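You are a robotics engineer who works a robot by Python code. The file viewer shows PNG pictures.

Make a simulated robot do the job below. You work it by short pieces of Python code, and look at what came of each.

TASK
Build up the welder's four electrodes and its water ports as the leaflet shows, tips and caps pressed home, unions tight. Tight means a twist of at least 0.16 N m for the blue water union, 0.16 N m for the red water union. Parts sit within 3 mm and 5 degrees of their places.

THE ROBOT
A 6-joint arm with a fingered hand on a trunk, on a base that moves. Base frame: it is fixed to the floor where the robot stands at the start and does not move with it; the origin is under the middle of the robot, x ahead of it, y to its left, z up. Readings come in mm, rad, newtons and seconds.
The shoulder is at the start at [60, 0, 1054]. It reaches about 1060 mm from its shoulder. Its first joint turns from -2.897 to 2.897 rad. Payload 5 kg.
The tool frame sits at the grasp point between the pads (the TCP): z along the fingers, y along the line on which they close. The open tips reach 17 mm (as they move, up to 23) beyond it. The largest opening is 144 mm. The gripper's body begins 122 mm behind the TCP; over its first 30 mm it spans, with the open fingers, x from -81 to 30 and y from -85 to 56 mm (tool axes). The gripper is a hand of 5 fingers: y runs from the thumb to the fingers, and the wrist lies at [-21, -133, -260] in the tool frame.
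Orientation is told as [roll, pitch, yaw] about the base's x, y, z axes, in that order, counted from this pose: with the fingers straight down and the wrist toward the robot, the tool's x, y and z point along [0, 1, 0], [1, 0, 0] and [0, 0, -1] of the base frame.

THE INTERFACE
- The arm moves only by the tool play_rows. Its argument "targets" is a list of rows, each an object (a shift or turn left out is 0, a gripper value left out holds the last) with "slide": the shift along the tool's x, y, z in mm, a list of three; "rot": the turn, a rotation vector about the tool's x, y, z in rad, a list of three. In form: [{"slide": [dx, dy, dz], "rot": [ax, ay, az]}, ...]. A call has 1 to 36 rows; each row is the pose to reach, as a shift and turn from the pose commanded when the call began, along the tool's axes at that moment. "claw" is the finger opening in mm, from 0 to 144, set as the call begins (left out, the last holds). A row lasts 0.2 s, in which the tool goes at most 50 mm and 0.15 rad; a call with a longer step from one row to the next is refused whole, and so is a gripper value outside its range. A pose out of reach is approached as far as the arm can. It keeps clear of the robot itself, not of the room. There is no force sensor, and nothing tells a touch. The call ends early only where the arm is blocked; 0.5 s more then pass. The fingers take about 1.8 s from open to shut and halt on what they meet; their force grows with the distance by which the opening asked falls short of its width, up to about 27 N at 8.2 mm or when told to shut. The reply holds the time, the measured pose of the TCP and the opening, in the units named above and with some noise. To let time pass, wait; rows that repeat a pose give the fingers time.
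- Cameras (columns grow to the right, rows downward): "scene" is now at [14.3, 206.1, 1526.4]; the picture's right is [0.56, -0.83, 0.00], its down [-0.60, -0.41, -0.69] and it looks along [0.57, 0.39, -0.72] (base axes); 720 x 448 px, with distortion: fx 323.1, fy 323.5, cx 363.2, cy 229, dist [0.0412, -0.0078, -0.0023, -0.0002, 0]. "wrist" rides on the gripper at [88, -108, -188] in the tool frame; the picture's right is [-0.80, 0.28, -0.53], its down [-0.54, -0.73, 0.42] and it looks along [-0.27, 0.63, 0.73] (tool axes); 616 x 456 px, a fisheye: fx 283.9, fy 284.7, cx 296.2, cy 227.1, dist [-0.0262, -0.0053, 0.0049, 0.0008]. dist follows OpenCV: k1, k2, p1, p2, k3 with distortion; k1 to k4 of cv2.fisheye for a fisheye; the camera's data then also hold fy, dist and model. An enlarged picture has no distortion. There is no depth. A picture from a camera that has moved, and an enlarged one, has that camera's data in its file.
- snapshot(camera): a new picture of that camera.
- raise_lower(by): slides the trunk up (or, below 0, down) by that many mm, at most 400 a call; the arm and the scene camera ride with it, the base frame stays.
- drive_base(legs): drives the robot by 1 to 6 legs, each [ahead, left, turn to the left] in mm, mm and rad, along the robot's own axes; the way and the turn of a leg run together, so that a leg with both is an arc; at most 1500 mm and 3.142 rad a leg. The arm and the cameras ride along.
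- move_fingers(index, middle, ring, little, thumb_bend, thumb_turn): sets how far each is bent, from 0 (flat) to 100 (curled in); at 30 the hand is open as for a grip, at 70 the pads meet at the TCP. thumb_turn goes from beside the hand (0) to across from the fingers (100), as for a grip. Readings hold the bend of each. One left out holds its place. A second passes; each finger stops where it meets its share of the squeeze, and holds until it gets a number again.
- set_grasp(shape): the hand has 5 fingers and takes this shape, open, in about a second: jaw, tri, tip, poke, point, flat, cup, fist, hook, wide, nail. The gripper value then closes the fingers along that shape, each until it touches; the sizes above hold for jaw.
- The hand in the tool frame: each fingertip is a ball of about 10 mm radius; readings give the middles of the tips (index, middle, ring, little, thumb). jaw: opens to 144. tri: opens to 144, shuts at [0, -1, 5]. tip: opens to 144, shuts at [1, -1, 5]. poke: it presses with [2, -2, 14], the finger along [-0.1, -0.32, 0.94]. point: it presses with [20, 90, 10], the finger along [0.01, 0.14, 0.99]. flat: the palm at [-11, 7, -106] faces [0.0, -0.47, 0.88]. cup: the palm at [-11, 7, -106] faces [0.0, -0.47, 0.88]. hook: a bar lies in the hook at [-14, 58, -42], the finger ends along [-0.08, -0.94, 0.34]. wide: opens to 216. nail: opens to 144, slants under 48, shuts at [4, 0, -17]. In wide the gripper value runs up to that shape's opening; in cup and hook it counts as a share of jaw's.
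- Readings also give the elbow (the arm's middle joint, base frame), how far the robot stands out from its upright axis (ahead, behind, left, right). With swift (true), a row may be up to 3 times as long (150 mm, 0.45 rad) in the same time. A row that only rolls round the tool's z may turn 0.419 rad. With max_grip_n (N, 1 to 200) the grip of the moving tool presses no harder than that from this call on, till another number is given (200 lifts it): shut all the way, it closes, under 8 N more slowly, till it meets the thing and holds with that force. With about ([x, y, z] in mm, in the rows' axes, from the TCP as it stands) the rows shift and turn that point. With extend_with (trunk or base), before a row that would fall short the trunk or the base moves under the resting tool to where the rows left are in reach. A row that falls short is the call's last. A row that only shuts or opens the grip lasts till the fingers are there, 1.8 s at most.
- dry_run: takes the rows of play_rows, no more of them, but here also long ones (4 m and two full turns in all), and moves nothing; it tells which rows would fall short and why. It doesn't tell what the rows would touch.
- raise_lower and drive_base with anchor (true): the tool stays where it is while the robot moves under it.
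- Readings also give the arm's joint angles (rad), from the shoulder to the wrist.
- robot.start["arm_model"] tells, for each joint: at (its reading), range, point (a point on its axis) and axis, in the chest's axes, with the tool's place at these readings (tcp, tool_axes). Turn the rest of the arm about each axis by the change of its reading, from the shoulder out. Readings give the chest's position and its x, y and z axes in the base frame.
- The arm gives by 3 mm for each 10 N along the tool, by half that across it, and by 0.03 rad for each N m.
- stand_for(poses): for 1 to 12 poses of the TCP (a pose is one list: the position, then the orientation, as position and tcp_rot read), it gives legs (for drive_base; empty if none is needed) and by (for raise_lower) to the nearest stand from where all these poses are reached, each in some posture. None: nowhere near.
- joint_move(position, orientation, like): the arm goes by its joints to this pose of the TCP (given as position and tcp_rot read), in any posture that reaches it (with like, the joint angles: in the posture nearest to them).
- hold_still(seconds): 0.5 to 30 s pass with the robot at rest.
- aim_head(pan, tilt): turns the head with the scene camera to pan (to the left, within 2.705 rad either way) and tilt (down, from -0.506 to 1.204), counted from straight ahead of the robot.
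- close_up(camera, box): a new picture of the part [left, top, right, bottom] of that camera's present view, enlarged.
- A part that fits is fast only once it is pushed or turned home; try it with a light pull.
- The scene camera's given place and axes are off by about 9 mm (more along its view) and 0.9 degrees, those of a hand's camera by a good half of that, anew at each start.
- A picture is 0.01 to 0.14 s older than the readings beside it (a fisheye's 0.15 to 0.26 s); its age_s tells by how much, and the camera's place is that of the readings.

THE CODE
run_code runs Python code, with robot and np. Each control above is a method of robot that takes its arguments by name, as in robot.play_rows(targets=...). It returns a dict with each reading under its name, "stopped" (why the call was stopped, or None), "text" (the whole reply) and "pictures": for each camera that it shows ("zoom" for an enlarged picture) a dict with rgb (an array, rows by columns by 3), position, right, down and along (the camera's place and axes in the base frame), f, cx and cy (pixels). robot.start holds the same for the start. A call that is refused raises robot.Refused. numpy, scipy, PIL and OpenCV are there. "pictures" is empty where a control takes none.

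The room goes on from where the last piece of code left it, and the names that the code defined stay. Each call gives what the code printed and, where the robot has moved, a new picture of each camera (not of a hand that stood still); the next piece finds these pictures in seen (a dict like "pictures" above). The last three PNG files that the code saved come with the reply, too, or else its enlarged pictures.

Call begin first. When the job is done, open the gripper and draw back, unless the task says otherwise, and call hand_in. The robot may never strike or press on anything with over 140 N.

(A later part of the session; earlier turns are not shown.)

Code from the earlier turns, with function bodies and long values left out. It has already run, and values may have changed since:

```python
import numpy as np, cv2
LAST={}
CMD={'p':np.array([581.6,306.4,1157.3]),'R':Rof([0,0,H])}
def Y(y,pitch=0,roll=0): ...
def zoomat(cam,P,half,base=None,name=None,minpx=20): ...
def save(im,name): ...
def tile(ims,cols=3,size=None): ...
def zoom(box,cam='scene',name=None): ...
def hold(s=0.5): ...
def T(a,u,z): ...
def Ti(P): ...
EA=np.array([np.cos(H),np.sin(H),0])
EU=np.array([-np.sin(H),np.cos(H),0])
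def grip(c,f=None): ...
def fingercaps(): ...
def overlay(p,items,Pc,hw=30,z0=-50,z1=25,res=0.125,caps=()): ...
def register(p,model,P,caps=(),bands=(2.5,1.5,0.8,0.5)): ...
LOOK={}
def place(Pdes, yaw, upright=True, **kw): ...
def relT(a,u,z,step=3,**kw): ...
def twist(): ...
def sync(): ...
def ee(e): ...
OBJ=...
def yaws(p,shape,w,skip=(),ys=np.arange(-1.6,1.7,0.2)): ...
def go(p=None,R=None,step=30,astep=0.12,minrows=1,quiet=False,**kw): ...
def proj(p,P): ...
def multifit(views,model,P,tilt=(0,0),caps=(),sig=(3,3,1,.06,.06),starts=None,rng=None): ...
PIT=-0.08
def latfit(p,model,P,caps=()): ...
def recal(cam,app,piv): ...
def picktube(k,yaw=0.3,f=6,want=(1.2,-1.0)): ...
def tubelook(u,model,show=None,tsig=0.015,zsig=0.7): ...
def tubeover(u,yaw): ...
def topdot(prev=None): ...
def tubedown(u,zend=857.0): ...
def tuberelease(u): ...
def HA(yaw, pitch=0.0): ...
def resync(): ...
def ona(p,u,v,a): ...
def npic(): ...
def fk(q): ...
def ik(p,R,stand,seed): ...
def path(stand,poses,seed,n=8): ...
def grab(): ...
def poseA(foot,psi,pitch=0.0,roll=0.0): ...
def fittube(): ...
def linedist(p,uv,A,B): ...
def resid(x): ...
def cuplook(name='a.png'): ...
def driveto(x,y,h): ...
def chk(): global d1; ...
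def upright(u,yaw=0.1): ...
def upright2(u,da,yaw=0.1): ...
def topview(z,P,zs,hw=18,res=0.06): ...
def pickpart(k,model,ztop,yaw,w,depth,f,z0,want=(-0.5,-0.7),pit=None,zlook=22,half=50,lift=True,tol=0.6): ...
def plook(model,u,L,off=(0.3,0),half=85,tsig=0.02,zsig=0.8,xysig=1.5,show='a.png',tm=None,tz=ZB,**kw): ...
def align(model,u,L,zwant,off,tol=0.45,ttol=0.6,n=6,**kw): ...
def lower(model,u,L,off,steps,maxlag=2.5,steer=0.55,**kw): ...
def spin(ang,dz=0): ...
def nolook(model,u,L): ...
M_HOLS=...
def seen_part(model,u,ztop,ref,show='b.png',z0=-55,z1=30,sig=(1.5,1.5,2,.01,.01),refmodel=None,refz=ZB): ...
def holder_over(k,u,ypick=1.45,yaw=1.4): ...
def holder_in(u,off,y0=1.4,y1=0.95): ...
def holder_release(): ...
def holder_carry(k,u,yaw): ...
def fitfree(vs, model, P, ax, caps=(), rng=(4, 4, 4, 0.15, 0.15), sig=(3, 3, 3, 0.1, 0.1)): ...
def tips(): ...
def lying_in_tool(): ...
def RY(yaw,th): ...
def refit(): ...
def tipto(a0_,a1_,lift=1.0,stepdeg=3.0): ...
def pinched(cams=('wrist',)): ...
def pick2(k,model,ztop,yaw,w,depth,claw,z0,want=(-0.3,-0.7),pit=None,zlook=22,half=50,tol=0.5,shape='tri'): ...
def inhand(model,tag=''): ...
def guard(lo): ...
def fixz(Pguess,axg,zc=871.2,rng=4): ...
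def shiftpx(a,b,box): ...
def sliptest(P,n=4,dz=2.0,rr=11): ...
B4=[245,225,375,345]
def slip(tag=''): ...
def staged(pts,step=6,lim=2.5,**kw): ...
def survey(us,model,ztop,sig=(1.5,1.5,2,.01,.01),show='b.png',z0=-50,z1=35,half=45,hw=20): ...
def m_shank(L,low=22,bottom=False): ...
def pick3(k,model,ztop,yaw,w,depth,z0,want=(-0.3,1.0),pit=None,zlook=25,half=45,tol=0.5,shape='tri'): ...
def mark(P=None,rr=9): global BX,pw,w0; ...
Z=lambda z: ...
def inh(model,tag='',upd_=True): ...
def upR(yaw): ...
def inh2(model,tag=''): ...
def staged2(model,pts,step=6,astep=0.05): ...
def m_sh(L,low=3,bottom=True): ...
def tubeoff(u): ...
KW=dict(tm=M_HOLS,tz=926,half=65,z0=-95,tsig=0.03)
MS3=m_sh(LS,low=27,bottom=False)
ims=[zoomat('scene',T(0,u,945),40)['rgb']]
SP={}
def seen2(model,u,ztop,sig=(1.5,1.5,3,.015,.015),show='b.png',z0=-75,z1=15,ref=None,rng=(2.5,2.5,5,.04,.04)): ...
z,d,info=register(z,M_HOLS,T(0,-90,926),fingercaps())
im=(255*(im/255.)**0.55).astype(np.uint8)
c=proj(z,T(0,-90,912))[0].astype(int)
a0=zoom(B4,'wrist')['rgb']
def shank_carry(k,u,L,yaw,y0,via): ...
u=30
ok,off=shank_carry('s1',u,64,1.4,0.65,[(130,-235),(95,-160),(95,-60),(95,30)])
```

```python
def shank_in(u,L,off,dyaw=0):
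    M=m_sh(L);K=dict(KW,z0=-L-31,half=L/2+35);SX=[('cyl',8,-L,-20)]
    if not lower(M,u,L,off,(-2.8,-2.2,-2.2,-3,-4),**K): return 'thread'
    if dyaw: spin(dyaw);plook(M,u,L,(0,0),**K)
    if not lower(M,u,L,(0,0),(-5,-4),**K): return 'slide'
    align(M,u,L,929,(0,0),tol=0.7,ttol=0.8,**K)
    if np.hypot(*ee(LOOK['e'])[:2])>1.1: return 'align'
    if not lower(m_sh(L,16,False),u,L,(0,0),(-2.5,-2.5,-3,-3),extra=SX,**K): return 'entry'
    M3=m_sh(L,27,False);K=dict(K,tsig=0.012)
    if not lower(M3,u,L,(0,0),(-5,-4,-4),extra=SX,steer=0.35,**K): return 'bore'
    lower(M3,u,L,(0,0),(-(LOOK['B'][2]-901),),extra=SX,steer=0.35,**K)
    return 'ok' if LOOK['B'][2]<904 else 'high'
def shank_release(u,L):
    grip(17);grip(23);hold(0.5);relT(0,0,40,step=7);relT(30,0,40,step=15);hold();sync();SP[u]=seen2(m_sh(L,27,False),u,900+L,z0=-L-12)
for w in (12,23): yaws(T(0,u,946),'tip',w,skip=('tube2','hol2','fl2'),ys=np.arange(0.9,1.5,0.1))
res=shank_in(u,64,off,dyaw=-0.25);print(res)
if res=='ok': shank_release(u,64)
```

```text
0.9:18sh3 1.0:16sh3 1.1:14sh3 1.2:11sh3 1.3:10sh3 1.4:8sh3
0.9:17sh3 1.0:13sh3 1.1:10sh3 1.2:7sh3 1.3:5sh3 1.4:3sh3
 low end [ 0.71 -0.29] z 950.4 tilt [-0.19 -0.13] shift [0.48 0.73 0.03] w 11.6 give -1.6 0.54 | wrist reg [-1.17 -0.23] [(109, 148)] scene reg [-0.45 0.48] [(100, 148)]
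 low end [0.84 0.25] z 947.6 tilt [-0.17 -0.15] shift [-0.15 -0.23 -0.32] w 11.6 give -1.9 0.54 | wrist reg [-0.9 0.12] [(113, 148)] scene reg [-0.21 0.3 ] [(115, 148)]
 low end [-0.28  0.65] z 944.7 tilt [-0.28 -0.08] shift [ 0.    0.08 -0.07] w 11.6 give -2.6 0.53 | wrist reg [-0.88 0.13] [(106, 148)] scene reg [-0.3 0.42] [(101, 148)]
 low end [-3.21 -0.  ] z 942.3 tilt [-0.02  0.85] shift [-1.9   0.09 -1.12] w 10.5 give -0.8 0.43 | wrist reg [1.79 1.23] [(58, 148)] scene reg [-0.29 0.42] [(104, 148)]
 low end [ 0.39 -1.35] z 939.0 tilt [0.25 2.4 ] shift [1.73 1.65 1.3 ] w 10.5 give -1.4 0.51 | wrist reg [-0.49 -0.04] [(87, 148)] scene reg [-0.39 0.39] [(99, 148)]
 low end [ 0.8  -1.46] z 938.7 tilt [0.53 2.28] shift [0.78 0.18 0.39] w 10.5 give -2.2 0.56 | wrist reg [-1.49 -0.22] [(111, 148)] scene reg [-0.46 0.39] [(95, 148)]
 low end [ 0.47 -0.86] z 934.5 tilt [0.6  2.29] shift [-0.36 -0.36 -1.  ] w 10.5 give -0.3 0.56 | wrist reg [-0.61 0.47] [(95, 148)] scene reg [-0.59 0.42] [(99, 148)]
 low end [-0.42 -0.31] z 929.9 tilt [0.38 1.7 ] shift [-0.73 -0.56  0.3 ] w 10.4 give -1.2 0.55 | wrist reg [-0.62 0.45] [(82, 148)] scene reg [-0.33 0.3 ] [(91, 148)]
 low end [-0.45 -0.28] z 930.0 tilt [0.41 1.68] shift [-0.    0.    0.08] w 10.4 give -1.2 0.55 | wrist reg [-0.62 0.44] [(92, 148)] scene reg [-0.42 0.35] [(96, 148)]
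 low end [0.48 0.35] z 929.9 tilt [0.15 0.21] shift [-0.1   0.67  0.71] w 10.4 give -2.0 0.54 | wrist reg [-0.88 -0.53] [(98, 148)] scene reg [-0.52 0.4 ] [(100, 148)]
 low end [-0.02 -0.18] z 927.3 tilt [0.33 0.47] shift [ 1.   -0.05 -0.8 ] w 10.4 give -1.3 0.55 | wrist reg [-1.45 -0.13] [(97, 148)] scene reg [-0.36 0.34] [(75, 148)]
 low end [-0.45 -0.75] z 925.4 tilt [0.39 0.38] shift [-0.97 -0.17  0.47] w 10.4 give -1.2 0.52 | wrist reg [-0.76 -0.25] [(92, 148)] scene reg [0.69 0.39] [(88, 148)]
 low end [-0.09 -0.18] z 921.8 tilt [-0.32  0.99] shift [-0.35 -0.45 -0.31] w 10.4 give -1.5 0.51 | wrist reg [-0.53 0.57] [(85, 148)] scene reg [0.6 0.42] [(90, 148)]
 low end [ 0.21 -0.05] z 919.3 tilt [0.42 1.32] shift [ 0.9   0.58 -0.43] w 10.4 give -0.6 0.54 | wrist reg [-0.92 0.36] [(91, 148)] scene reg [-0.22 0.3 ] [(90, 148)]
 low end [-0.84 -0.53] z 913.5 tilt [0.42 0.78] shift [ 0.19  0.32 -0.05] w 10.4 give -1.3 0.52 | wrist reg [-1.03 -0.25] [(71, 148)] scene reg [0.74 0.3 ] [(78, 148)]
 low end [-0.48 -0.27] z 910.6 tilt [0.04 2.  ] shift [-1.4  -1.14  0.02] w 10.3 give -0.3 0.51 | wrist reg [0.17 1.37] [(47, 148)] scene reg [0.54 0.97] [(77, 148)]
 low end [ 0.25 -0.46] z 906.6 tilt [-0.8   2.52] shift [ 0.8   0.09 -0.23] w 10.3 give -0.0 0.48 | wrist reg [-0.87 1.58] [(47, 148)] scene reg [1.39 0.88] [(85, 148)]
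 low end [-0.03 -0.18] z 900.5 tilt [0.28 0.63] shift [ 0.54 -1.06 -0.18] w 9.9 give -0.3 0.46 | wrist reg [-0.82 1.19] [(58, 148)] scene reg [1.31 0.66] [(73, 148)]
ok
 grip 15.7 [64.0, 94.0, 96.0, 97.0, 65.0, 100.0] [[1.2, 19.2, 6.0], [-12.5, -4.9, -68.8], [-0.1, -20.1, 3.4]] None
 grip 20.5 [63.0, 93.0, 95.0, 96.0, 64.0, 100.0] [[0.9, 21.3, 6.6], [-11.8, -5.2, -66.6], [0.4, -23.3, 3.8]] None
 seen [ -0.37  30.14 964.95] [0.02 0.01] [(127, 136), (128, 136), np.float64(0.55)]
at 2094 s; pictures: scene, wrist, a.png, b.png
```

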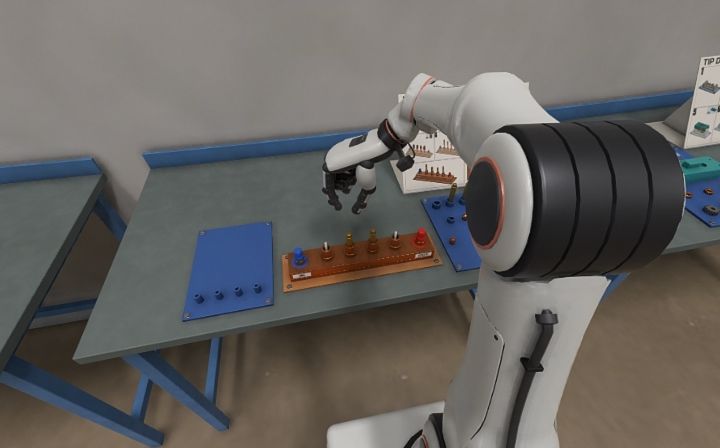

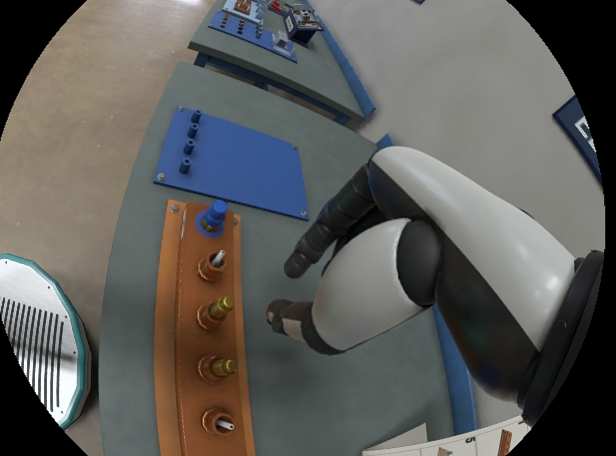

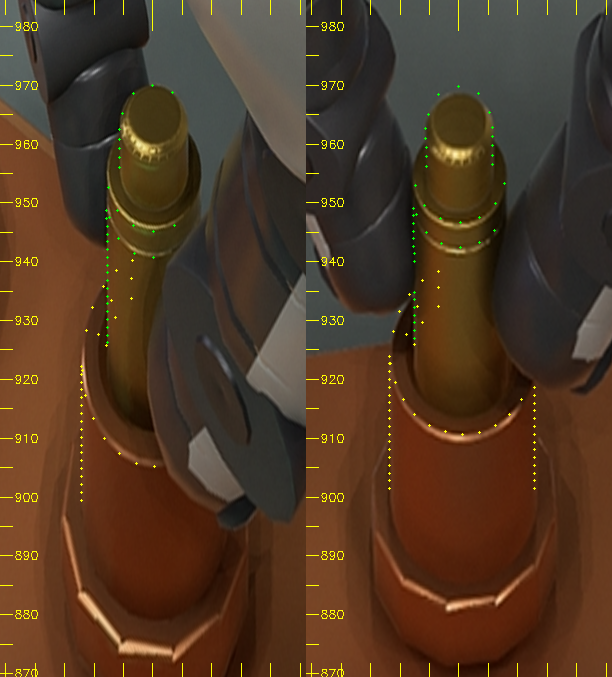

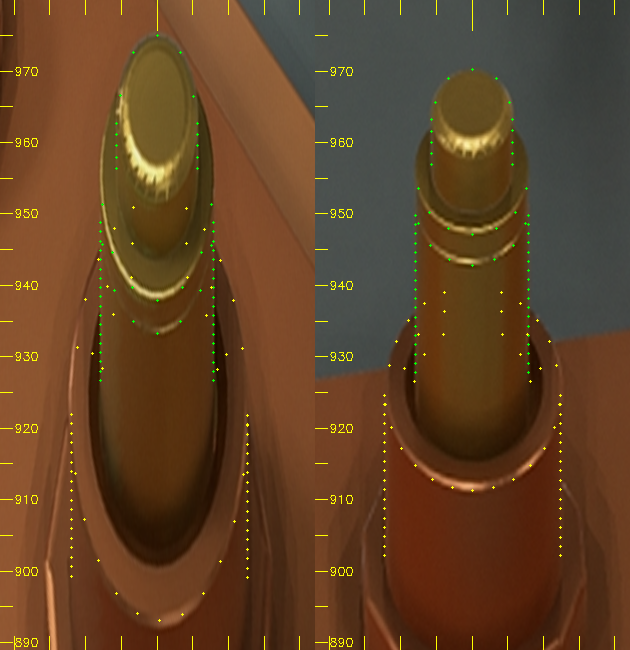

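```python
OBJ['sh2']=[0,30,8,964]
go(T(100,-200,1030),Y(0.5,PIT),quiet=True,claw=28);go(T(150,-315,990),Y(0.25,PIT),quiet=True)
P=pick3('s2',m_shank(84),940,0.25,28,20,-82,want=(0.6,-0.5),shape='tip',tol=0.4,zlook=25,half=52)
a0=zoom(B4,'wrist')['rgb'];grip(0,12);hold(0.7);save(tile([a0,zoom(B4,'wrist')['rgb']],2,450),'c.png')
q,g,sc,_,_=inh(m_sh(84,22,False),upd_=False)
assert sc>0.45 and abs(g[0]-0.7)<1.8 and 8<LAST['width']<16
u=-90;ok,off=shank_carry('s2',u,84,1.3,0.25,[(135,-260),(100,-180),(95,-90)]);print(ok,off);save(zoom(B4,'wrist')['rgb'],'b.png')
for w in (12,23): yaws(T(0,u,964),'tip',w,skip=('tube4','hol4','fl4'),ys=np.arange(0.9,1.5,0.1))
```

```text
clear (18.9, 's3')
 settled 0 [ 156.84 -316.09  965.58] err [-0.48  0.6  -0.58] [-3.51 -0.76  2.48] w 24.2
 
 part [ 157.79 -313.99  939.99] tilt [0.02 0.06] [(180, 220), np.float64(0.61)]
 settled 1 [ 158.12 -314.86  926.51] err [-0.15  0.28 -1.49] [-3.3  -0.06  2.29] w 24.2
 cmd [ 158.01 -314.49  919.27] tool [ 157.95 -312.84  917.11] rot err [ 5.04  0.71 -5.21] w 24.2 [[0.2, 22.9, 6.1], [-11.8, -5.2, -66.6], [0.3, -25.1, 4.3]]
 
 part [ 157.88 -313.43  939.98] tilt [0.   0.16] [(168, 220), np.float64(0.57)]
   in tool [-0.63 -0.41  2.1 ]
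 
 part [ 158.56 -313.88  939.99] tilt [0.01 0.08] [(167, 220), np.float64(0.57)]
   in tool [-0.99  0.41  3.85]
 
 part [ 157.92 -314.15  939.97] tilt [-0.    0.08] [(174, 220), np.float64(0.55)]
   in tool [ 0.87 -0.23  3.07]
 grip 9.9 [67.0, 99.0, 100.0, 100.0, 67.0, 100.0] [[1.2, 14.1, 5.9], [-11.3, -5.0, -79.1], [-0.4, -17.0, 4.0]] None
   top [  1.57   2.17 -21.6 ] at pinch [1.12 0.04] axis [0.96 4.57] 0.62 w 9.9 [[1.2, 14.1, 5.9], [-12.0, -2.9, -82.8], [-0.4, -17.0, 4.0]]
   top [  1.65   2.03 -21.88] at pinch [ 1.19 -0.09] axis [0.97 4.52] 0.62 w 9.9 [[1.2, 14.1, 5.9], [-12.0, -2.9, -82.8], [-0.4, -17.0, 4.0]]
  [ 160. -317.  929.] top [  1.31   1.91 -22.  ] at pinch [0.99 0.1 ] axis [0.68 3.82] 0.62 w 9.9 [[1.2, 14.1, 5.9], [-12.0, -2.9, -82.8], [-0.4, -17.0, 4.0]]
  [ 160. -317.  939.] top [  1.61   1.9  -22.06] at pinch [ 1.3  -0.42] axis [0.67 4.89] 0.6 w 9.9 [[1.2, 14.1, 5.9], [-12.0, -2.9, -82.8], [-0.4, -17.0, 4.0]]
  [ 160. -317.  951.] top [  1.57   2.1  -21.92] at pinch [ 1.4  -0.43] axis [0.35 5.37] 0.6 w 9.9 [[1.2, 14.1, 5.9], [-12.0, -2.9, -82.8], [-0.4, -17.0, 4.0]]
  [ 135. -260.  951.] top [  1.7    1.92 -21.93] at pinch [ 1.34 -0.29] axis [0.76 4.7 ] 0.65 w 9.9 [[1.2, 14.1, 5.9], [-12.0, -2.9, -82.8], [-0.4, -17.0, 4.0]]
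  [ 100. -180.  951.] top [  1.69   1.8  -22.08] at pinch [ 1.36 -0.39] axis [0.71 4.61] 0.6 w 9.9 [[1.2, 14.1, 5.9], [-12.0, -2.9, -82.8], [-0.4, -17.0, 4.0]]
  [ 95. -90. 951.] top [  1.53   1.87 -21.38] at pinch [ 1.17 -0.06] axis [0.79 4.17] 0.61 w 8.4 [[1.2, 14.1, 5.9], [-12.0, -2.9, -82.8], [-0.4, -17.0, 4.0]]
  [ 85. -90. 990.] top [  1.59   1.7  -21.5 ] at pinch [ 1.24 -0.12] axis [0.76 3.91] 0.66 w 8.3 [[1.2, 14.1, 5.9], [-12.0, -2.9, -82.8], [-0.4, -17.0, 4.0]]
  [  60.  -90. 1028.] top [  1.7    1.58 -21.65] at pinch [ 1.33 -0.21] axis [0.8  3.85] 0.67 w 8.3 [[1.2, 14.1, 5.9], [-12.0, -2.9, -82.8], [-0.4, -17.0, 4.0]]
  [   1.  -91. 1028.] top [  1.7    1.63 -21.59] at pinch [ 1.35 -0.13] axis [0.75 3.79] 0.6 w 8.4 [[1.2, 14.1, 5.9], [-12.0, -2.9, -82.8], [-0.4, -17.0, 4.0]]
 low end [-0.45  1.83] z 967.7 tilt [-0.3  -0.74] shift [-1.04 -0.66  0.18] w 8.4 give 0.0 0.59 | wrist reg [0.35 0.06] [(112, 148)] scene reg [ 0.42 -0.24] [(107, 148)]
 tube [  0.2  -89.13 947.67] 0.8
 low end [-0.7   0.96] z 967.7 tilt [-0.32 -0.74] shift [-0.07  0.01  0.02] w 8.4 give 0.0 0.59 | wrist reg [0.47 0.03] [(97, 148)] scene reg [ 0.51 -0.31] [(109, 148)]
 low end [-0.62  0.01] z 953.6 tilt [-0.3  -0.25] shift [ 0.16 -0.34  0.86] w 8.4 give -1.1 0.56 | wrist reg [-0.11 0.15] [(123, 148)] scene reg [ 0.22 -0.22] [(112, 148)]
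 low end [ 0.42 -0.02] z 952.5 tilt [-0.39 -0.24] shift [0.02 0.65 0.36] w 8.4 give -1.5 0.56 | wrist reg [-0.33 -0.68] [(111, 148)] scene reg [ 0.43 -0.21] [(99, 148)]
True [0.2  0.87]
0.9:22sh3 1.0:19sh3 1.1:17sh3 1.2:16sh3 1.3:14sh3 1.4:14sh3
0.9:19sh3 1.0:16sh3 1.1:14sh3 1.2:12sh3 1.3:10sh3 1.4:9sh3
at 2134 s; pictures: scene, wrist, c.png, a.png, b.png
```

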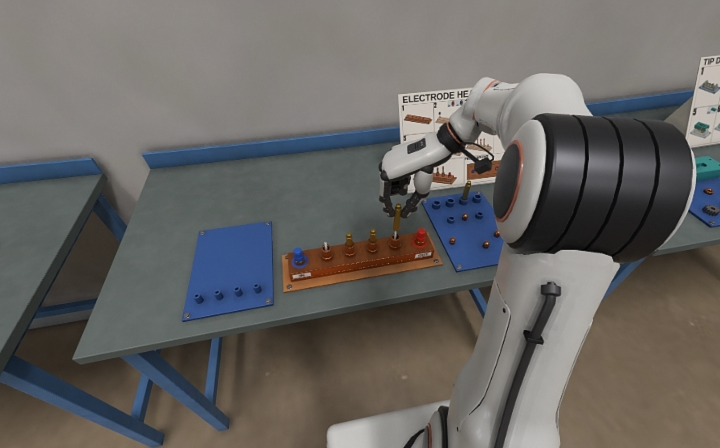

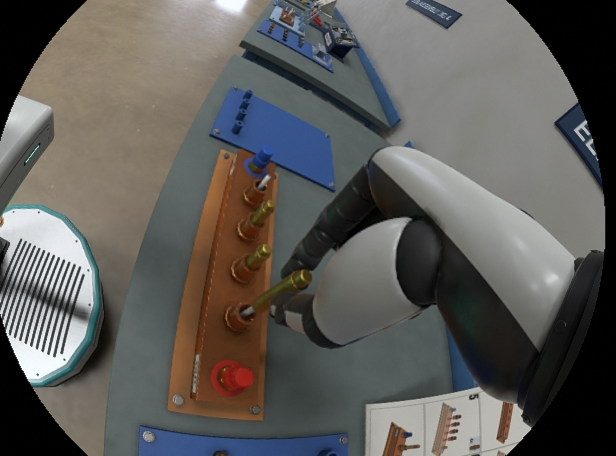

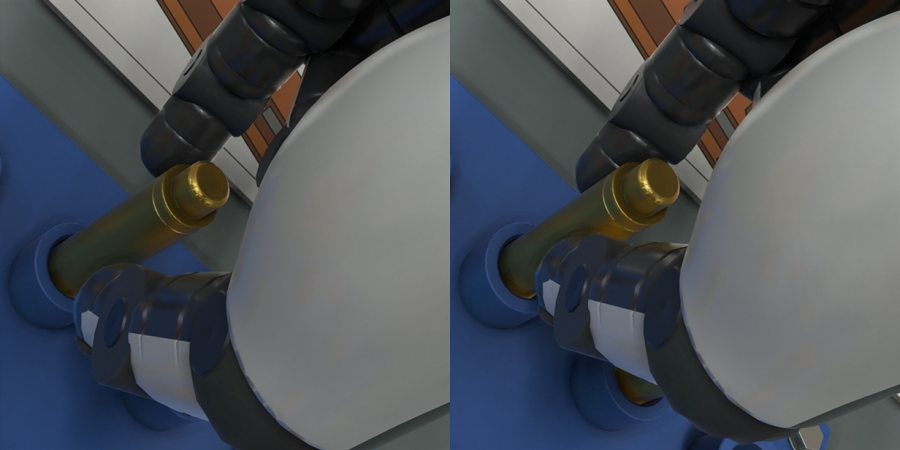

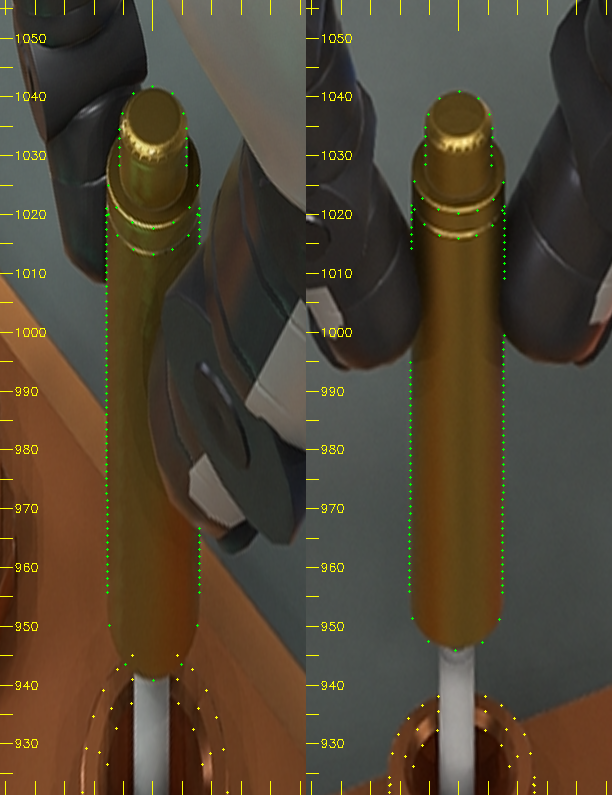

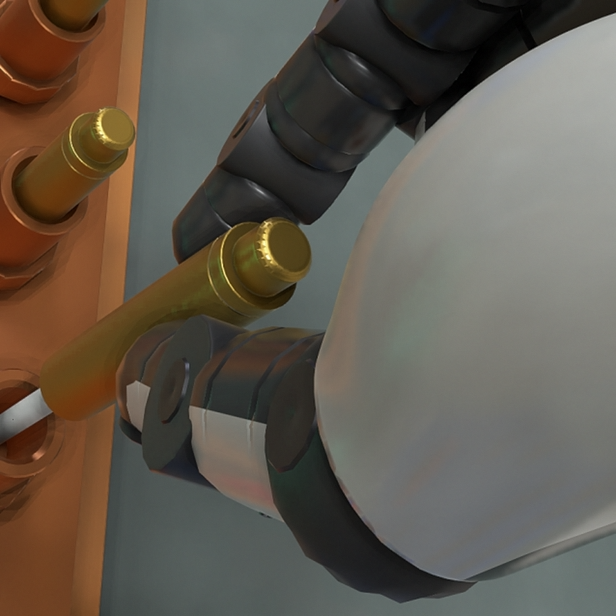

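```python
res=shank_in(u,84,off);print(res)
if res=='ok': shank_release(u,84)
```

```text
low end [ 0.14 -0.58] z 949.7 tilt [-0.35 -0.21] shift [-0.66 -0.02 -0.49] w 8.4 give -1.0 0.56 | wrist reg [ 0.57 -0.46] [(106, 148)] scene reg [ 0.33 -0.25] [(102, 148)]
 low end [-0.32 -0.19] z 947.9 tilt [-0.23 -0.19] shift [ 0.61 -0.55  1.41] w 8.4 give -2.0 0.55 | wrist reg [-0.49 -0.36] [(105, 148)] scene reg [ 0.11 -0.05] [(98, 148)]
 low end [-0.18  0.19] z 946.0 tilt [-0.37 -0.21] shift [-0.19 -0.47 -1.15] w 8.4 give -0.5 0.56 | wrist reg [-0.1 0.35] [(112, 148)] scene reg [ 0.36 -0.28] [(94, 148)]
 low end [ 0.89 -0.54] z 942.8 tilt [-0.39 -0.22] shift [-0.48  0.24  0.06] w 8.4 give -0.7 0.55 | wrist reg [0.46 0.19] [(99, 148)] scene reg [ 0.22 -0.21] [(96, 148)]
 low end [0.25 0.25] z 938.4 tilt [-0.31 -0.16] shift [-0.27  0.03  0.66] w 8.4 give -1.8 0.53 | wrist reg [0.57 0.04] [(102, 148)] scene reg [ 0.04 -0.26] [(86, 148)]
 low end [0.5  1.17] z 933.3 tilt [-0.44 -0.13] shift [ 0.25 -0.16 -0.17] w 8.4 give -1.8 0.52 | wrist reg [0.25 0.19] [(87, 148)] scene reg [ 0.27 -0.2 ] [(75, 148)]
 low end [-0.58  0.39] z 929.7 tilt [-0.49 -0.09] shift [ 0.49  0.88 -0.49] w 8.4 give -0.8 0.51 | wrist reg [ 0.01 -0.44] [(87, 148)] scene reg [ 0.09 -0.27] [(72, 148)]
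 low end [-0.65  0.4 ] z 929.7 tilt [-0.47 -0.12] shift [-0.04 -0.03 -0.04] w 8.4 give -0.8 0.52 | wrist reg [ 0.05 -0.45] [(97, 148)] scene reg [ 0.09 -0.2 ] [(78, 148)]
 low end [ 0.28 -0.56] z 929.4 tilt [-0.47 -0.2 ] shift [-0.52 -1.01  0.21] w 8.4 give -1.3 0.52 | wrist reg [0.41 0.41] [(89, 148)] scene reg [ 0.17 -0.27] [(72, 148)]
 low end [-0.49 -0.13] z 926.6 tilt [-0.48 -0.21] shift [0.6  1.29 0.03] w 8.4 give -1.6 0.52 | wrist reg [-0.22 -0.91] [(96, 148)] scene reg [ 0.32 -0.21] [(78, 148)]
 low end [0.76 0.9 ] z 924.3 tilt [-0.38 -0.09] shift [-0.71 -0.56 -0.68] w 8.4 give -0.8 0.51 | wrist reg [ 0.83 -0.02] [(90, 148)] scene reg [ 0.05 -0.26] [(81, 148)]
 low end [0.27 0.33] z 921.5 tilt [-0.96  0.14] shift [1.06 0.1  0.59] w 8.4 give -1.2 0.51 | wrist reg [-0.77 -0.28] [(80, 148)] scene reg [ 0.04 -0.3 ] [(84, 148)]
 low end [0.61 0.2 ] z 918.5 tilt [-1.09  0.64] shift [-0.92  0.1  -0.21] w 8.4 give -1.0 0.51 | wrist reg [ 0.19 -0.09] [(79, 148)] scene reg [ 0.14 -0.02] [(75, 148)]
 low end [0.35 0.11] z 913.5 tilt [-0.77  0.05] shift [ 0.54  1.08 -0.48] w 8.4 give -0.5 0.5 | wrist reg [ 0. -1.21] [(76, 148)] scene reg [ 0.34 -0.17] [(75, 148)]
 low end [ 0.34 -0.12] z 908.8 tilt [-0.66 -0.07] shift [-0.07 -0.72  1.21] w 8.4 give -2.4 0.48 | wrist reg [-0.45 -1.12] [(79, 148)] scene reg [ 0.24 -0.12] [(78, 148)]
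 low end [ 0.02 -0.07] z 904.3 tilt [-0.58 -0.44] shift [-0.23 -0.96 -0.26] w 8.4 give -2.6 0.49 | wrist reg [-0.13 -0.23] [(60, 148)] scene reg [ 0.33 -0.26] [(83, 148)]
 low end [-0.04 -0.21] z 901.6 tilt [-1.16  0.89] shift [-0.5   2.04 -0.98] w 7.1 give -1.1 0.48 | wrist reg [ 0.55 -0.96] [(54, 148)] scene reg [-0.02 -0.27] [(86, 148)]
ok
 grip 15.7 [64.0, 94.0, 95.0, 97.0, 66.0, 100.0] [[1.1, 19.3, 5.7], [-12.8, -5.3, -68.2], [0.0, -19.9, 4.7]] None
 grip 21.0 [63.0, 93.0, 95.0, 96.0, 64.0, 100.0] [[0.2, 21.3, 6.7], [-13.0, -5.3, -66.1], [0.1, -22.6, 5.2]] None
 seen [  0.12 -90.37 984.34] [ 0.06 -0.14] [(192, 204), (192, 204), np.float64(0.57)]
at 2161 s; pictures: scene, wrist, a.png, b.png
```

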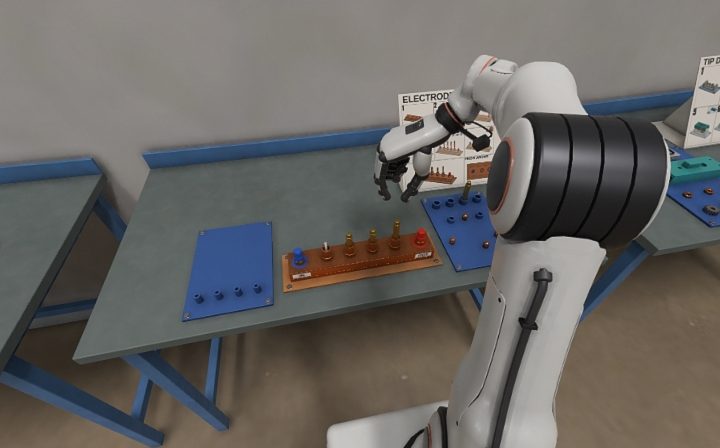

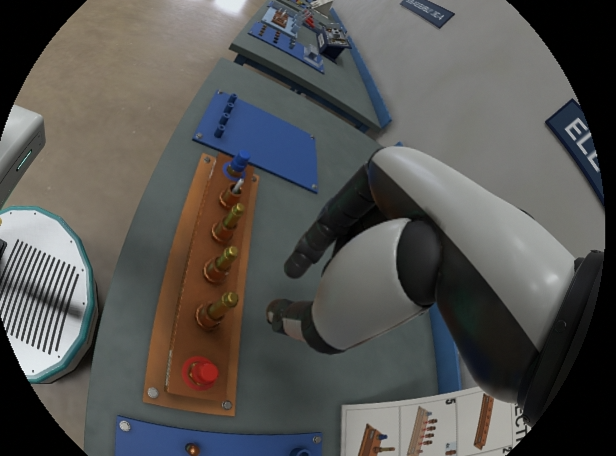

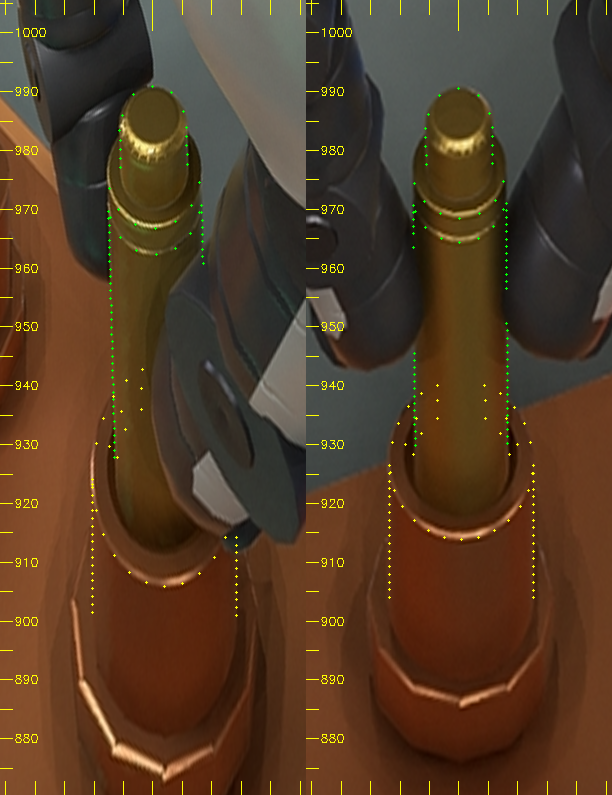

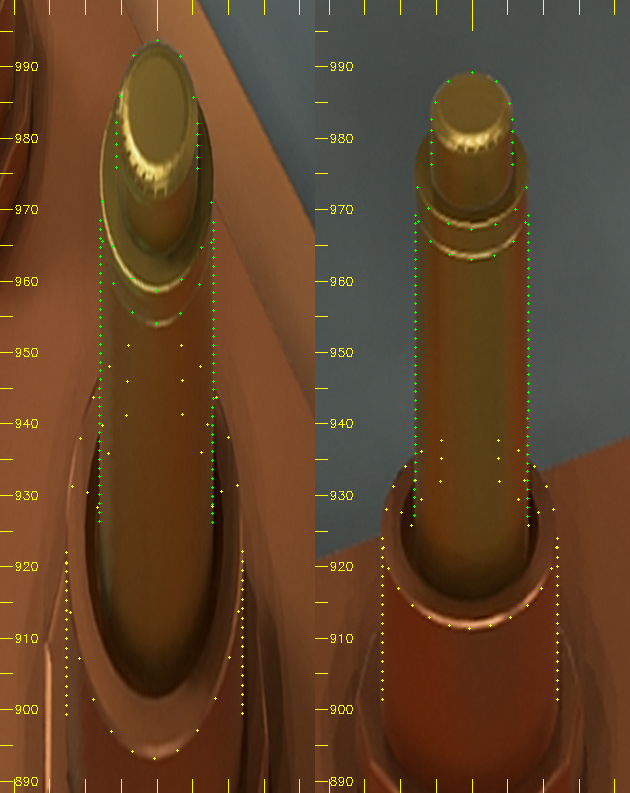

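```python
OBJ['sh4']=[0,-90,8,984]
go(T(110,-250,1030),Y(0.5,PIT),quiet=True,claw=28);go(T(150,-360,990),Y(0.2,PIT),quiet=True)
P=pick3('s3',m_shank(84),940,0.2,28,20,-82,want=(0.5,-0.5),shape='tip',tol=0.45,zlook=25,half=52)
a0=zoom(B4,'wrist')['rgb'];grip(0,12);hold(0.7);save(tile([a0,zoom(B4,'wrist')['rgb']],2,450),'c.png')
q,g,sc,_,_=inh(m_sh(84,22,False),upd_=False)
assert sc>0.45 and abs(g[0]-0.7)<1.8 and 8<LAST['width']<16
u=90;ok,off=shank_carry('s3',u,84,1.45,0.2,[(135,-290),(105,-180),(100,-50),(95,90)]);print(ok,off);save(zoom(B4,'wrist')['rgb'],'b.png')
for w in (12,23): yaws(T(0,u,964),'tip',w,skip=('tube1','hol1','fl1'),ys=np.arange(0.9,1.55,0.1))
```

```text
clear (44.8, 'cupr')
 settled 0 [ 156.07 -359.26  965.13] err [ 0.93 -0.87 -0.13] [-0.43  3.04  0.87] w 25.8
 
 part [ 157.87 -358.96  940.  ] tilt [-0.03  0.02] [(168, 220), np.float64(0.6)]
 settled 1 [ 158.02 -360.23  924.4 ] err [-0.12  0.79  0.62] [-0.75  2.61  1.25] w 25.8
 cmd [ 158.08 -359.27  920.34] tool [ 157.61 -358.4   920.68] rot err [ 0.52 -4.95 -0.99] w 25.8 [[-0.1, 22.8, 6.2], [-12.5, -5.6, -68.1], [0.7, -26.6, 4.7]]
 
 part [ 158.1  -359.05  939.98] tilt [0.01 0.12] [(166, 220), np.float64(0.58)]
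   in tool [-0.77 -0.14  5.71]
 
 part [ 157.46 -359.54  939.98] tilt [-0.04  0.12] [(163, 220), np.float64(0.54)]
   in tool [ 0.5  -1.53  4.48]
 
 part [ 158.28 -359.36  939.96] tilt [-0.06  0.05] [(180, 220), np.float64(0.58)]
   in tool [0.03 0.2  4.54]
 
 part [ 158.14 -360.32  939.95] tilt [0.02 0.07] [(176, 220), np.float64(0.59)]
   in tool [ 1.82 -0.32  4.23]
 
 part [ 157.83 -359.21  939.93] tilt [-0.02  0.08] [(174, 220), np.float64(0.57)]
   in tool [ 0.69 -0.32  4.97]
 grip 10.0 [66.0, 100.0, 100.0, 100.0, 67.0, 100.0] [[1.3, 15.0, 5.9], [-12.4, -3.2, -82.9], [0.1, -16.1, 4.5]] None
   top [  1.54   3.39 -19.88] at pinch [0.79 1.18] axis [1.72 5.08] 0.63 w 10.0 [[1.3, 15.0, 5.9], [-12.4, -3.2, -82.9], [0.1, -16.1, 4.5]]
   top [  1.51   3.45 -19.76] at pinch [0.74 1.27] axis [1.76 5.02] 0.64 w 10.0 [[1.3, 15.0, 5.9], [-12.4, -3.2, -82.9], [0.1, -16.1, 4.5]]
  [ 158. -360.  930.] top [  1.55   4.11 -19.76] at pinch [0.78 1.32] axis [1.76 6.4 ] 0.63 w 10.1 [[1.3, 15.0, 5.9], [-12.4, -3.2, -82.9], [0.1, -16.1, 4.5]]
  [ 158. -360.  940.] top [  1.21   3.28 -20.07] at pinch [0.82 1.07] axis [0.87 5.04] 0.63 w 10.1 [[1.3, 15.0, 5.9], [-12.4, -3.2, -82.9], [0.1, -16.1, 4.5]]
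  [ 158. -360.  952.] top [  1.39   2.62 -19.7 ] at pinch [1.23 0.78] axis [0.38 4.26] 0.61 w 9.7 [[1.3, 15.0, 5.9], [-11.5, -3.3, -84.3], [0.4, -17.3, 3.6]]
  [ 135. -290.  952.] top [  1.18   2.41 -19.83] at pinch [0.73 0.54] axis [1.04 4.31] 0.63 w 8.8 [[1.3, 15.0, 5.9], [-11.5, -3.3, -84.3], [0.4, -17.1, 4.2]]
  [ 105. -180.  952.] top [  1.3    2.11 -19.8 ] at pinch [0.93 0.39] axis [0.85 3.96] 0.59 w 8.7 [[1.0, 13.8, 6.2], [-11.5, -3.3, -84.3], [-0.5, -16.9, 4.6]]
  [100. -50. 952.] top [  1.17   2.69 -19.68] at pinch [0.83 0.71] axis [0.77 4.57] 0.6 w 9.3 [[0.6, 14.5, 5.6], [-11.5, -3.3, -84.3], [0.1, -17.1, 3.8]]
  [ 95.  90. 952.] top [  1.24   2.75 -19.52] at pinch [0.84 0.81] axis [0.94 4.53] 0.63 w 9.3 [[0.6, 14.5, 5.6], [-11.5, -3.3, -84.3], [0.1, -17.1, 3.8]]
  [ 85.  90. 991.] top [  1.26   2.59 -19.68] at pinch [0.89 0.7 ] axis [0.86 4.39] 0.71 w 9.3 [[0.6, 14.5, 5.6], [-11.5, -3.3, -84.3], [0.1, -17.1, 3.8]]
  [  60.   90. 1030.] top [  1.41   2.44 -19.94] at pinch [1.02 0.56] axis [0.9 4.3] 0.68 w 9.3 [[0.6, 14.5, 5.6], [-11.5, -3.3, -84.3], [0.1, -17.1, 3.8]]
  [   1.   88. 1030.] top [  1.38   2.11 -19.7 ] at pinch [1.07 0.41] axis [0.71 3.93] 0.6 w 9.2 [[1.3, 14.1, 6.6], [-11.5, -3.3, -84.3], [0.1, -17.1, 3.8]]
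 low end [-0.16  1.57] z 969.6 tilt [ 0.76 -1.49] shift [-0.45 -3.56  1.97] w 9.2 give 0.0 0.58 | wrist reg [-0.78 0.81] [(110, 148)] scene reg [0.29 0.26] [(120, 148)]
 tube [ -0.37  89.77 948.2 ] 0.81
 low end [0.04 1.86] z 969.5 tilt [ 0.66 -1.48] shift [-0.32  0.07 -0.07] w 9.2 give 0.0 0.59 | wrist reg [-0.65 0.65] [(64, 148)] scene reg [0.14 0.27] [(119, 148)]
 low end [1.79 1.84] z 953.2 tilt [ 0.01 -0.8 ] shift [-0.38  0.86 -0.05] w 9.2 give -0.7 0.57 | wrist reg [-0.13 -0.16] [(107, 148)] scene reg [0.21 0.17] [(112, 148)]
 low end [ 0.26 -1.3 ] z 953.1 tilt [-0.2  -0.14] shift [-0.32 -0.26  0.28] w 9.3 give -1.1 0.56 | wrist reg [-0.05 -0.42] [(85, 148)] scene reg [0.06 0.23] [(112, 148)]
 low end [-0.83  0.05] z 953.1 tilt [-0.2  -0.13] shift [ 1.17 -0.39  0.55] w 9.3 give -1.7 0.56 | wrist reg [-1.45 -0.29] [(66, 148)] scene reg [0.05 0.2 ] [(113, 148)]
 low end [-0.15 -0.38] z 953.4 tilt [ 0.01 -0.23] shift [-0.74 -0.29 -0.25] w 9.3 give -1.1 0.56 | wrist reg [-0.42 0.1 ] [(62, 148)] scene reg [0.13 0.21] [(111, 148)]
True [-0.37 -0.23]
0.9:24sh2 1.0:22sh2 1.1:20sh2 1.2:18sh2 1.3:17sh2 1.4:16sh2 1.5:15sh2
0.9:22sh2 1.0:20sh2 1.1:17sh2 1.2:15sh2 1.3:13sh2 1.4:12sh2 1.5:12sh2
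at 2215 s; pictures: scene, wrist, c.png, a.png, b.png
```

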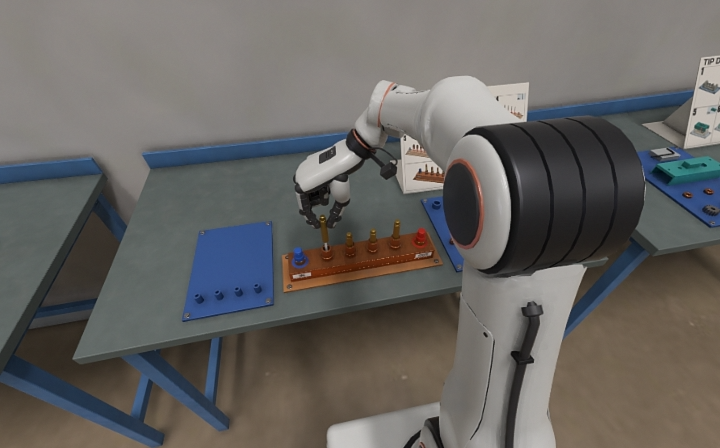

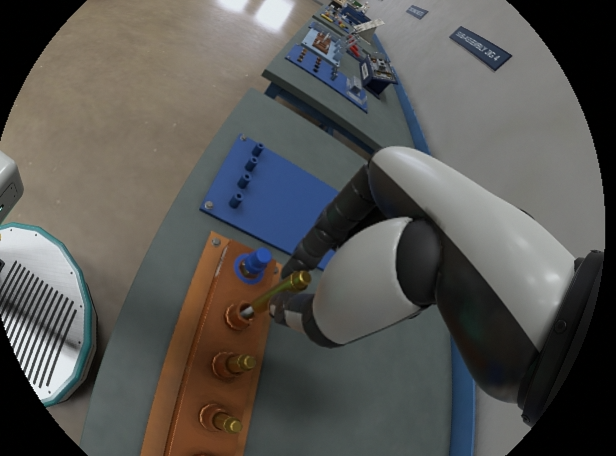

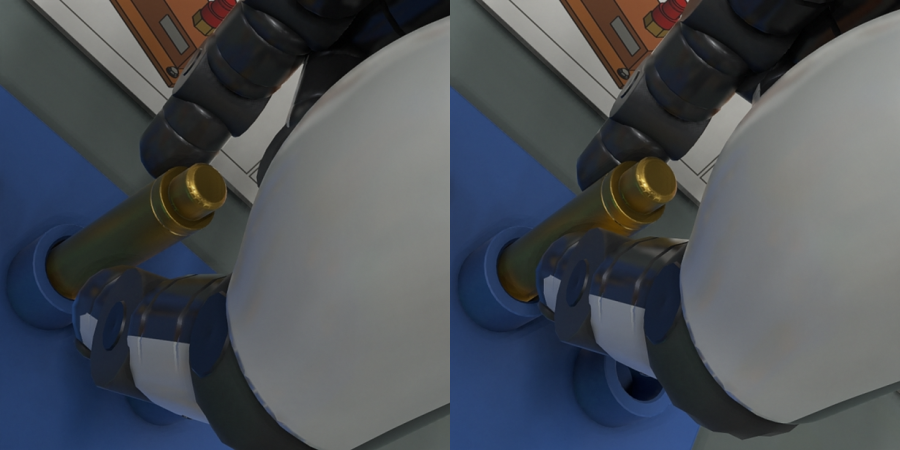

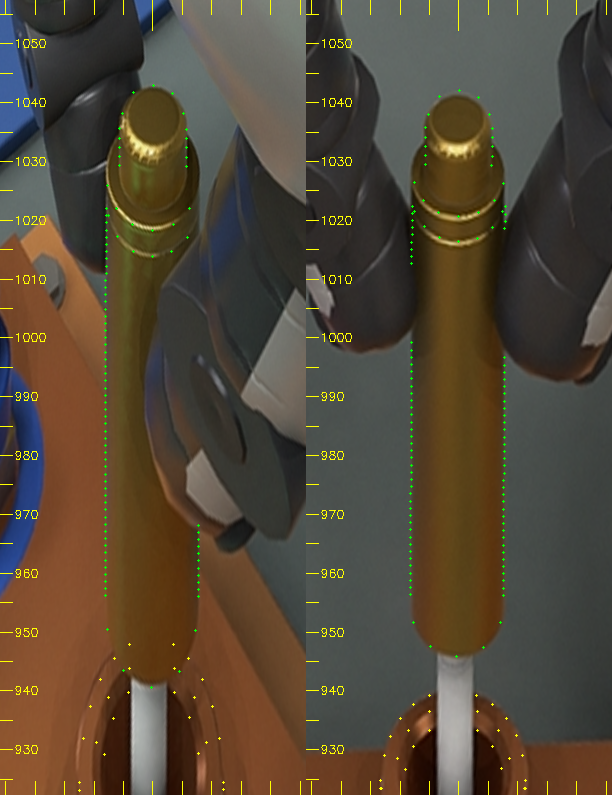

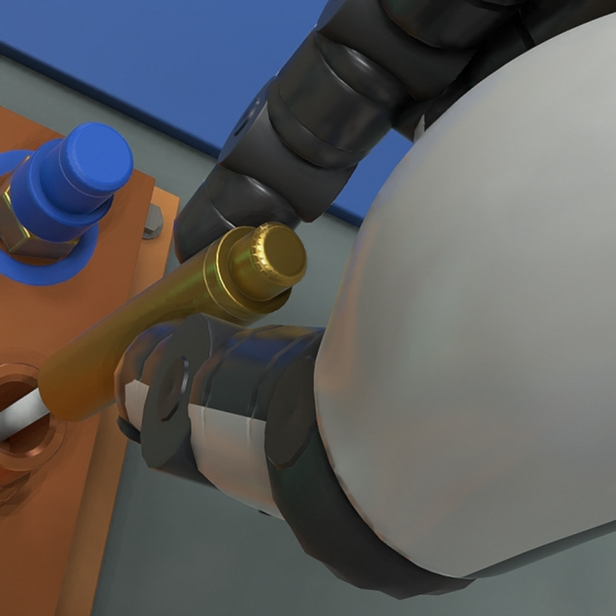

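```python
res=shank_in(u,84,off);print(res)
if res=='ok': shank_release(u,84);save(zoomat('scene',T(0,0,920),130)['rgb'],'c.png')
```

```text
low end [ 0.08 -0.83] z 949.9 tilt [-0.18 -0.13] shift [-0.39 -0.31 -0.46] w 9.3 give -1.4 0.56 | wrist reg [0.07 0.71] [(98, 148)] scene reg [0.15 0.17] [(116, 148)]
 low end [-0.75  0.17] z 948.8 tilt [-0.27 -0.08] shift [ 0.16  0.73 -0.29] w 9.3 give -0.0 0.55 | wrist reg [-0.07 0.12] [(92, 148)] scene reg [0.2 0.17] [(113, 148)]
 low end [-0.37  0.62] z 945.7 tilt [-0.31 -0.05] shift [ 0.45 -0.5  -0.11] w 9.3 give -0.8 0.55 | wrist reg [-0.54 0.66] [(101, 148)] scene reg [0.1 0.21] [(104, 148)]
 low end [-0.06  0.22] z 942.8 tilt [-0.34 -0.08] shift [0.2  0.07 0.72] w 9.3 give -1.4 0.55 | wrist reg [-0.96 0.31] [(90, 148)] scene reg [-0.07 0.17] [(92, 148)]
 low end [-1.75 -0.54] z 940.6 tilt [0.27 0.04] shift [-1.08 -0.02  1.48] w 9.3 give -1.0 0.51 | wrist reg [0.18 0.02] [(35, 148)] scene reg [0.1 0.17] [(95, 148)]
    lag 1.4
 low end [-0.   -0.21] z 933.7 tilt [-0.24 -0.27] shift [ 0.24  0.16 -0.88] w 9.3 give -2.1 0.53 | wrist reg [-0.34 -0.25] [(87, 148)] scene reg [0.12 0.2 ] [(83, 148)]
 low end [-0.05  0.3 ] z 929.7 tilt [-0.13 -0.1 ] shift [ 0.79 -0.09 -1.3 ] w 9.3 give -0.8 0.52 | wrist reg [-0.63 0.54] [(100, 148)] scene reg [-0.14 0.19] [(86, 148)]
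 low end [0.03 0.33] z 929.7 tilt [-0.22 -0.07] shift [-0.05  0.07 -0.08] w 9.3 give -0.8 0.54 | wrist reg [-0.61 0.5 ] [(104, 148)] scene reg [0.07 0.26] [(80, 148)]
 low end [ 0.81 -0.13] z 927.1 tilt [-0.52  0.01] shift [-0.51  0.88  0.55] w 9.3 give -1.4 0.55 | wrist reg [-0.3 -0.66] [(102, 148)] scene reg [0.06 0.2 ] [(85, 148)]
 low end [0.26 0.26] z 924.0 tilt [-0.47  0.2 ] shift [ 0.71  0.14 -0.55] w 9.3 give -1.4 0.53 | wrist reg [-0.83 -0.52] [(86, 148)] scene reg [0.12 0.16] [(78, 148)]
 low end [ 0.57 -0.32] z 921.0 tilt [-0.6   0.13] shift [-0.97 -1.04  0.97] w 9.3 give -2.5 0.53 | wrist reg [-0.28 -0.04] [(74, 148)] scene reg [0.15 0.23] [(83, 148)]
 low end [-0.89 -0.69] z 918.1 tilt [0.23 0.01] shift [ 1.56  0.43 -0.67] w 9.3 give -1.7 0.52 | wrist reg [-1.42 -0.09] [(96, 148)] scene reg [0.11 0.3 ] [(76, 148)]
 low end [-0.13 -0.32] z 913.5 tilt [-0.59  0.13] shift [-1.   -0.23  0.19] w 9.3 give -1.4 0.52 | wrist reg [-0.58 0.07] [(84, 148)] scene reg [0.09 0.2 ] [(75, 148)]
 low end [0.93 0.05] z 910.5 tilt [-0.79  0.08] shift [0.09 0.07 0.33] w 9.3 give -0.8 0.53 | wrist reg [-0.84 -0.24] [(78, 148)] scene reg [0.13 0.21] [(77, 148)]
    lag 1.4
 low end [-0.59  0.34] z 905.8 tilt [0.35 0.05] shift [-0.35  0.22  0.38] w 9.3 give -1.9 0.5 | wrist reg [-0.51 -0.64] [(82, 148)] scene reg [0.15 0.29] [(89, 148)]
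 low end [-4.16 -0.8 ] z 900.6 tilt [0.88 0.85] shift [-0.67  0.46 -0.76] w 9.3 give -1.5 0.44 | wrist reg [ 0.54 -0.67] [(31, 148)] scene reg [-0.01 0.32] [(84, 148)]
ok
 grip 16.2 [64.0, 94.0, 96.0, 97.0, 65.0, 100.0] [[0.3, 18.9, 5.7], [-12.3, -6.5, -69.0], [-0.2, -20.3, 4.4]] None
 grip 20.9 [63.0, 93.0, 95.0, 96.0, 64.0, 100.0] [[1.3, 20.7, 5.6], [-13.6, -6.2, -65.5], [-0.5, -22.0, 3.4]] None
 seen [  0.12  89.21 984.41] [ 0.22 -0.09] [(195, 204), (194, 204), np.float64(0.58)]
at 2242 s; pictures: scene, wrist, a.png, b.png, c.png
```

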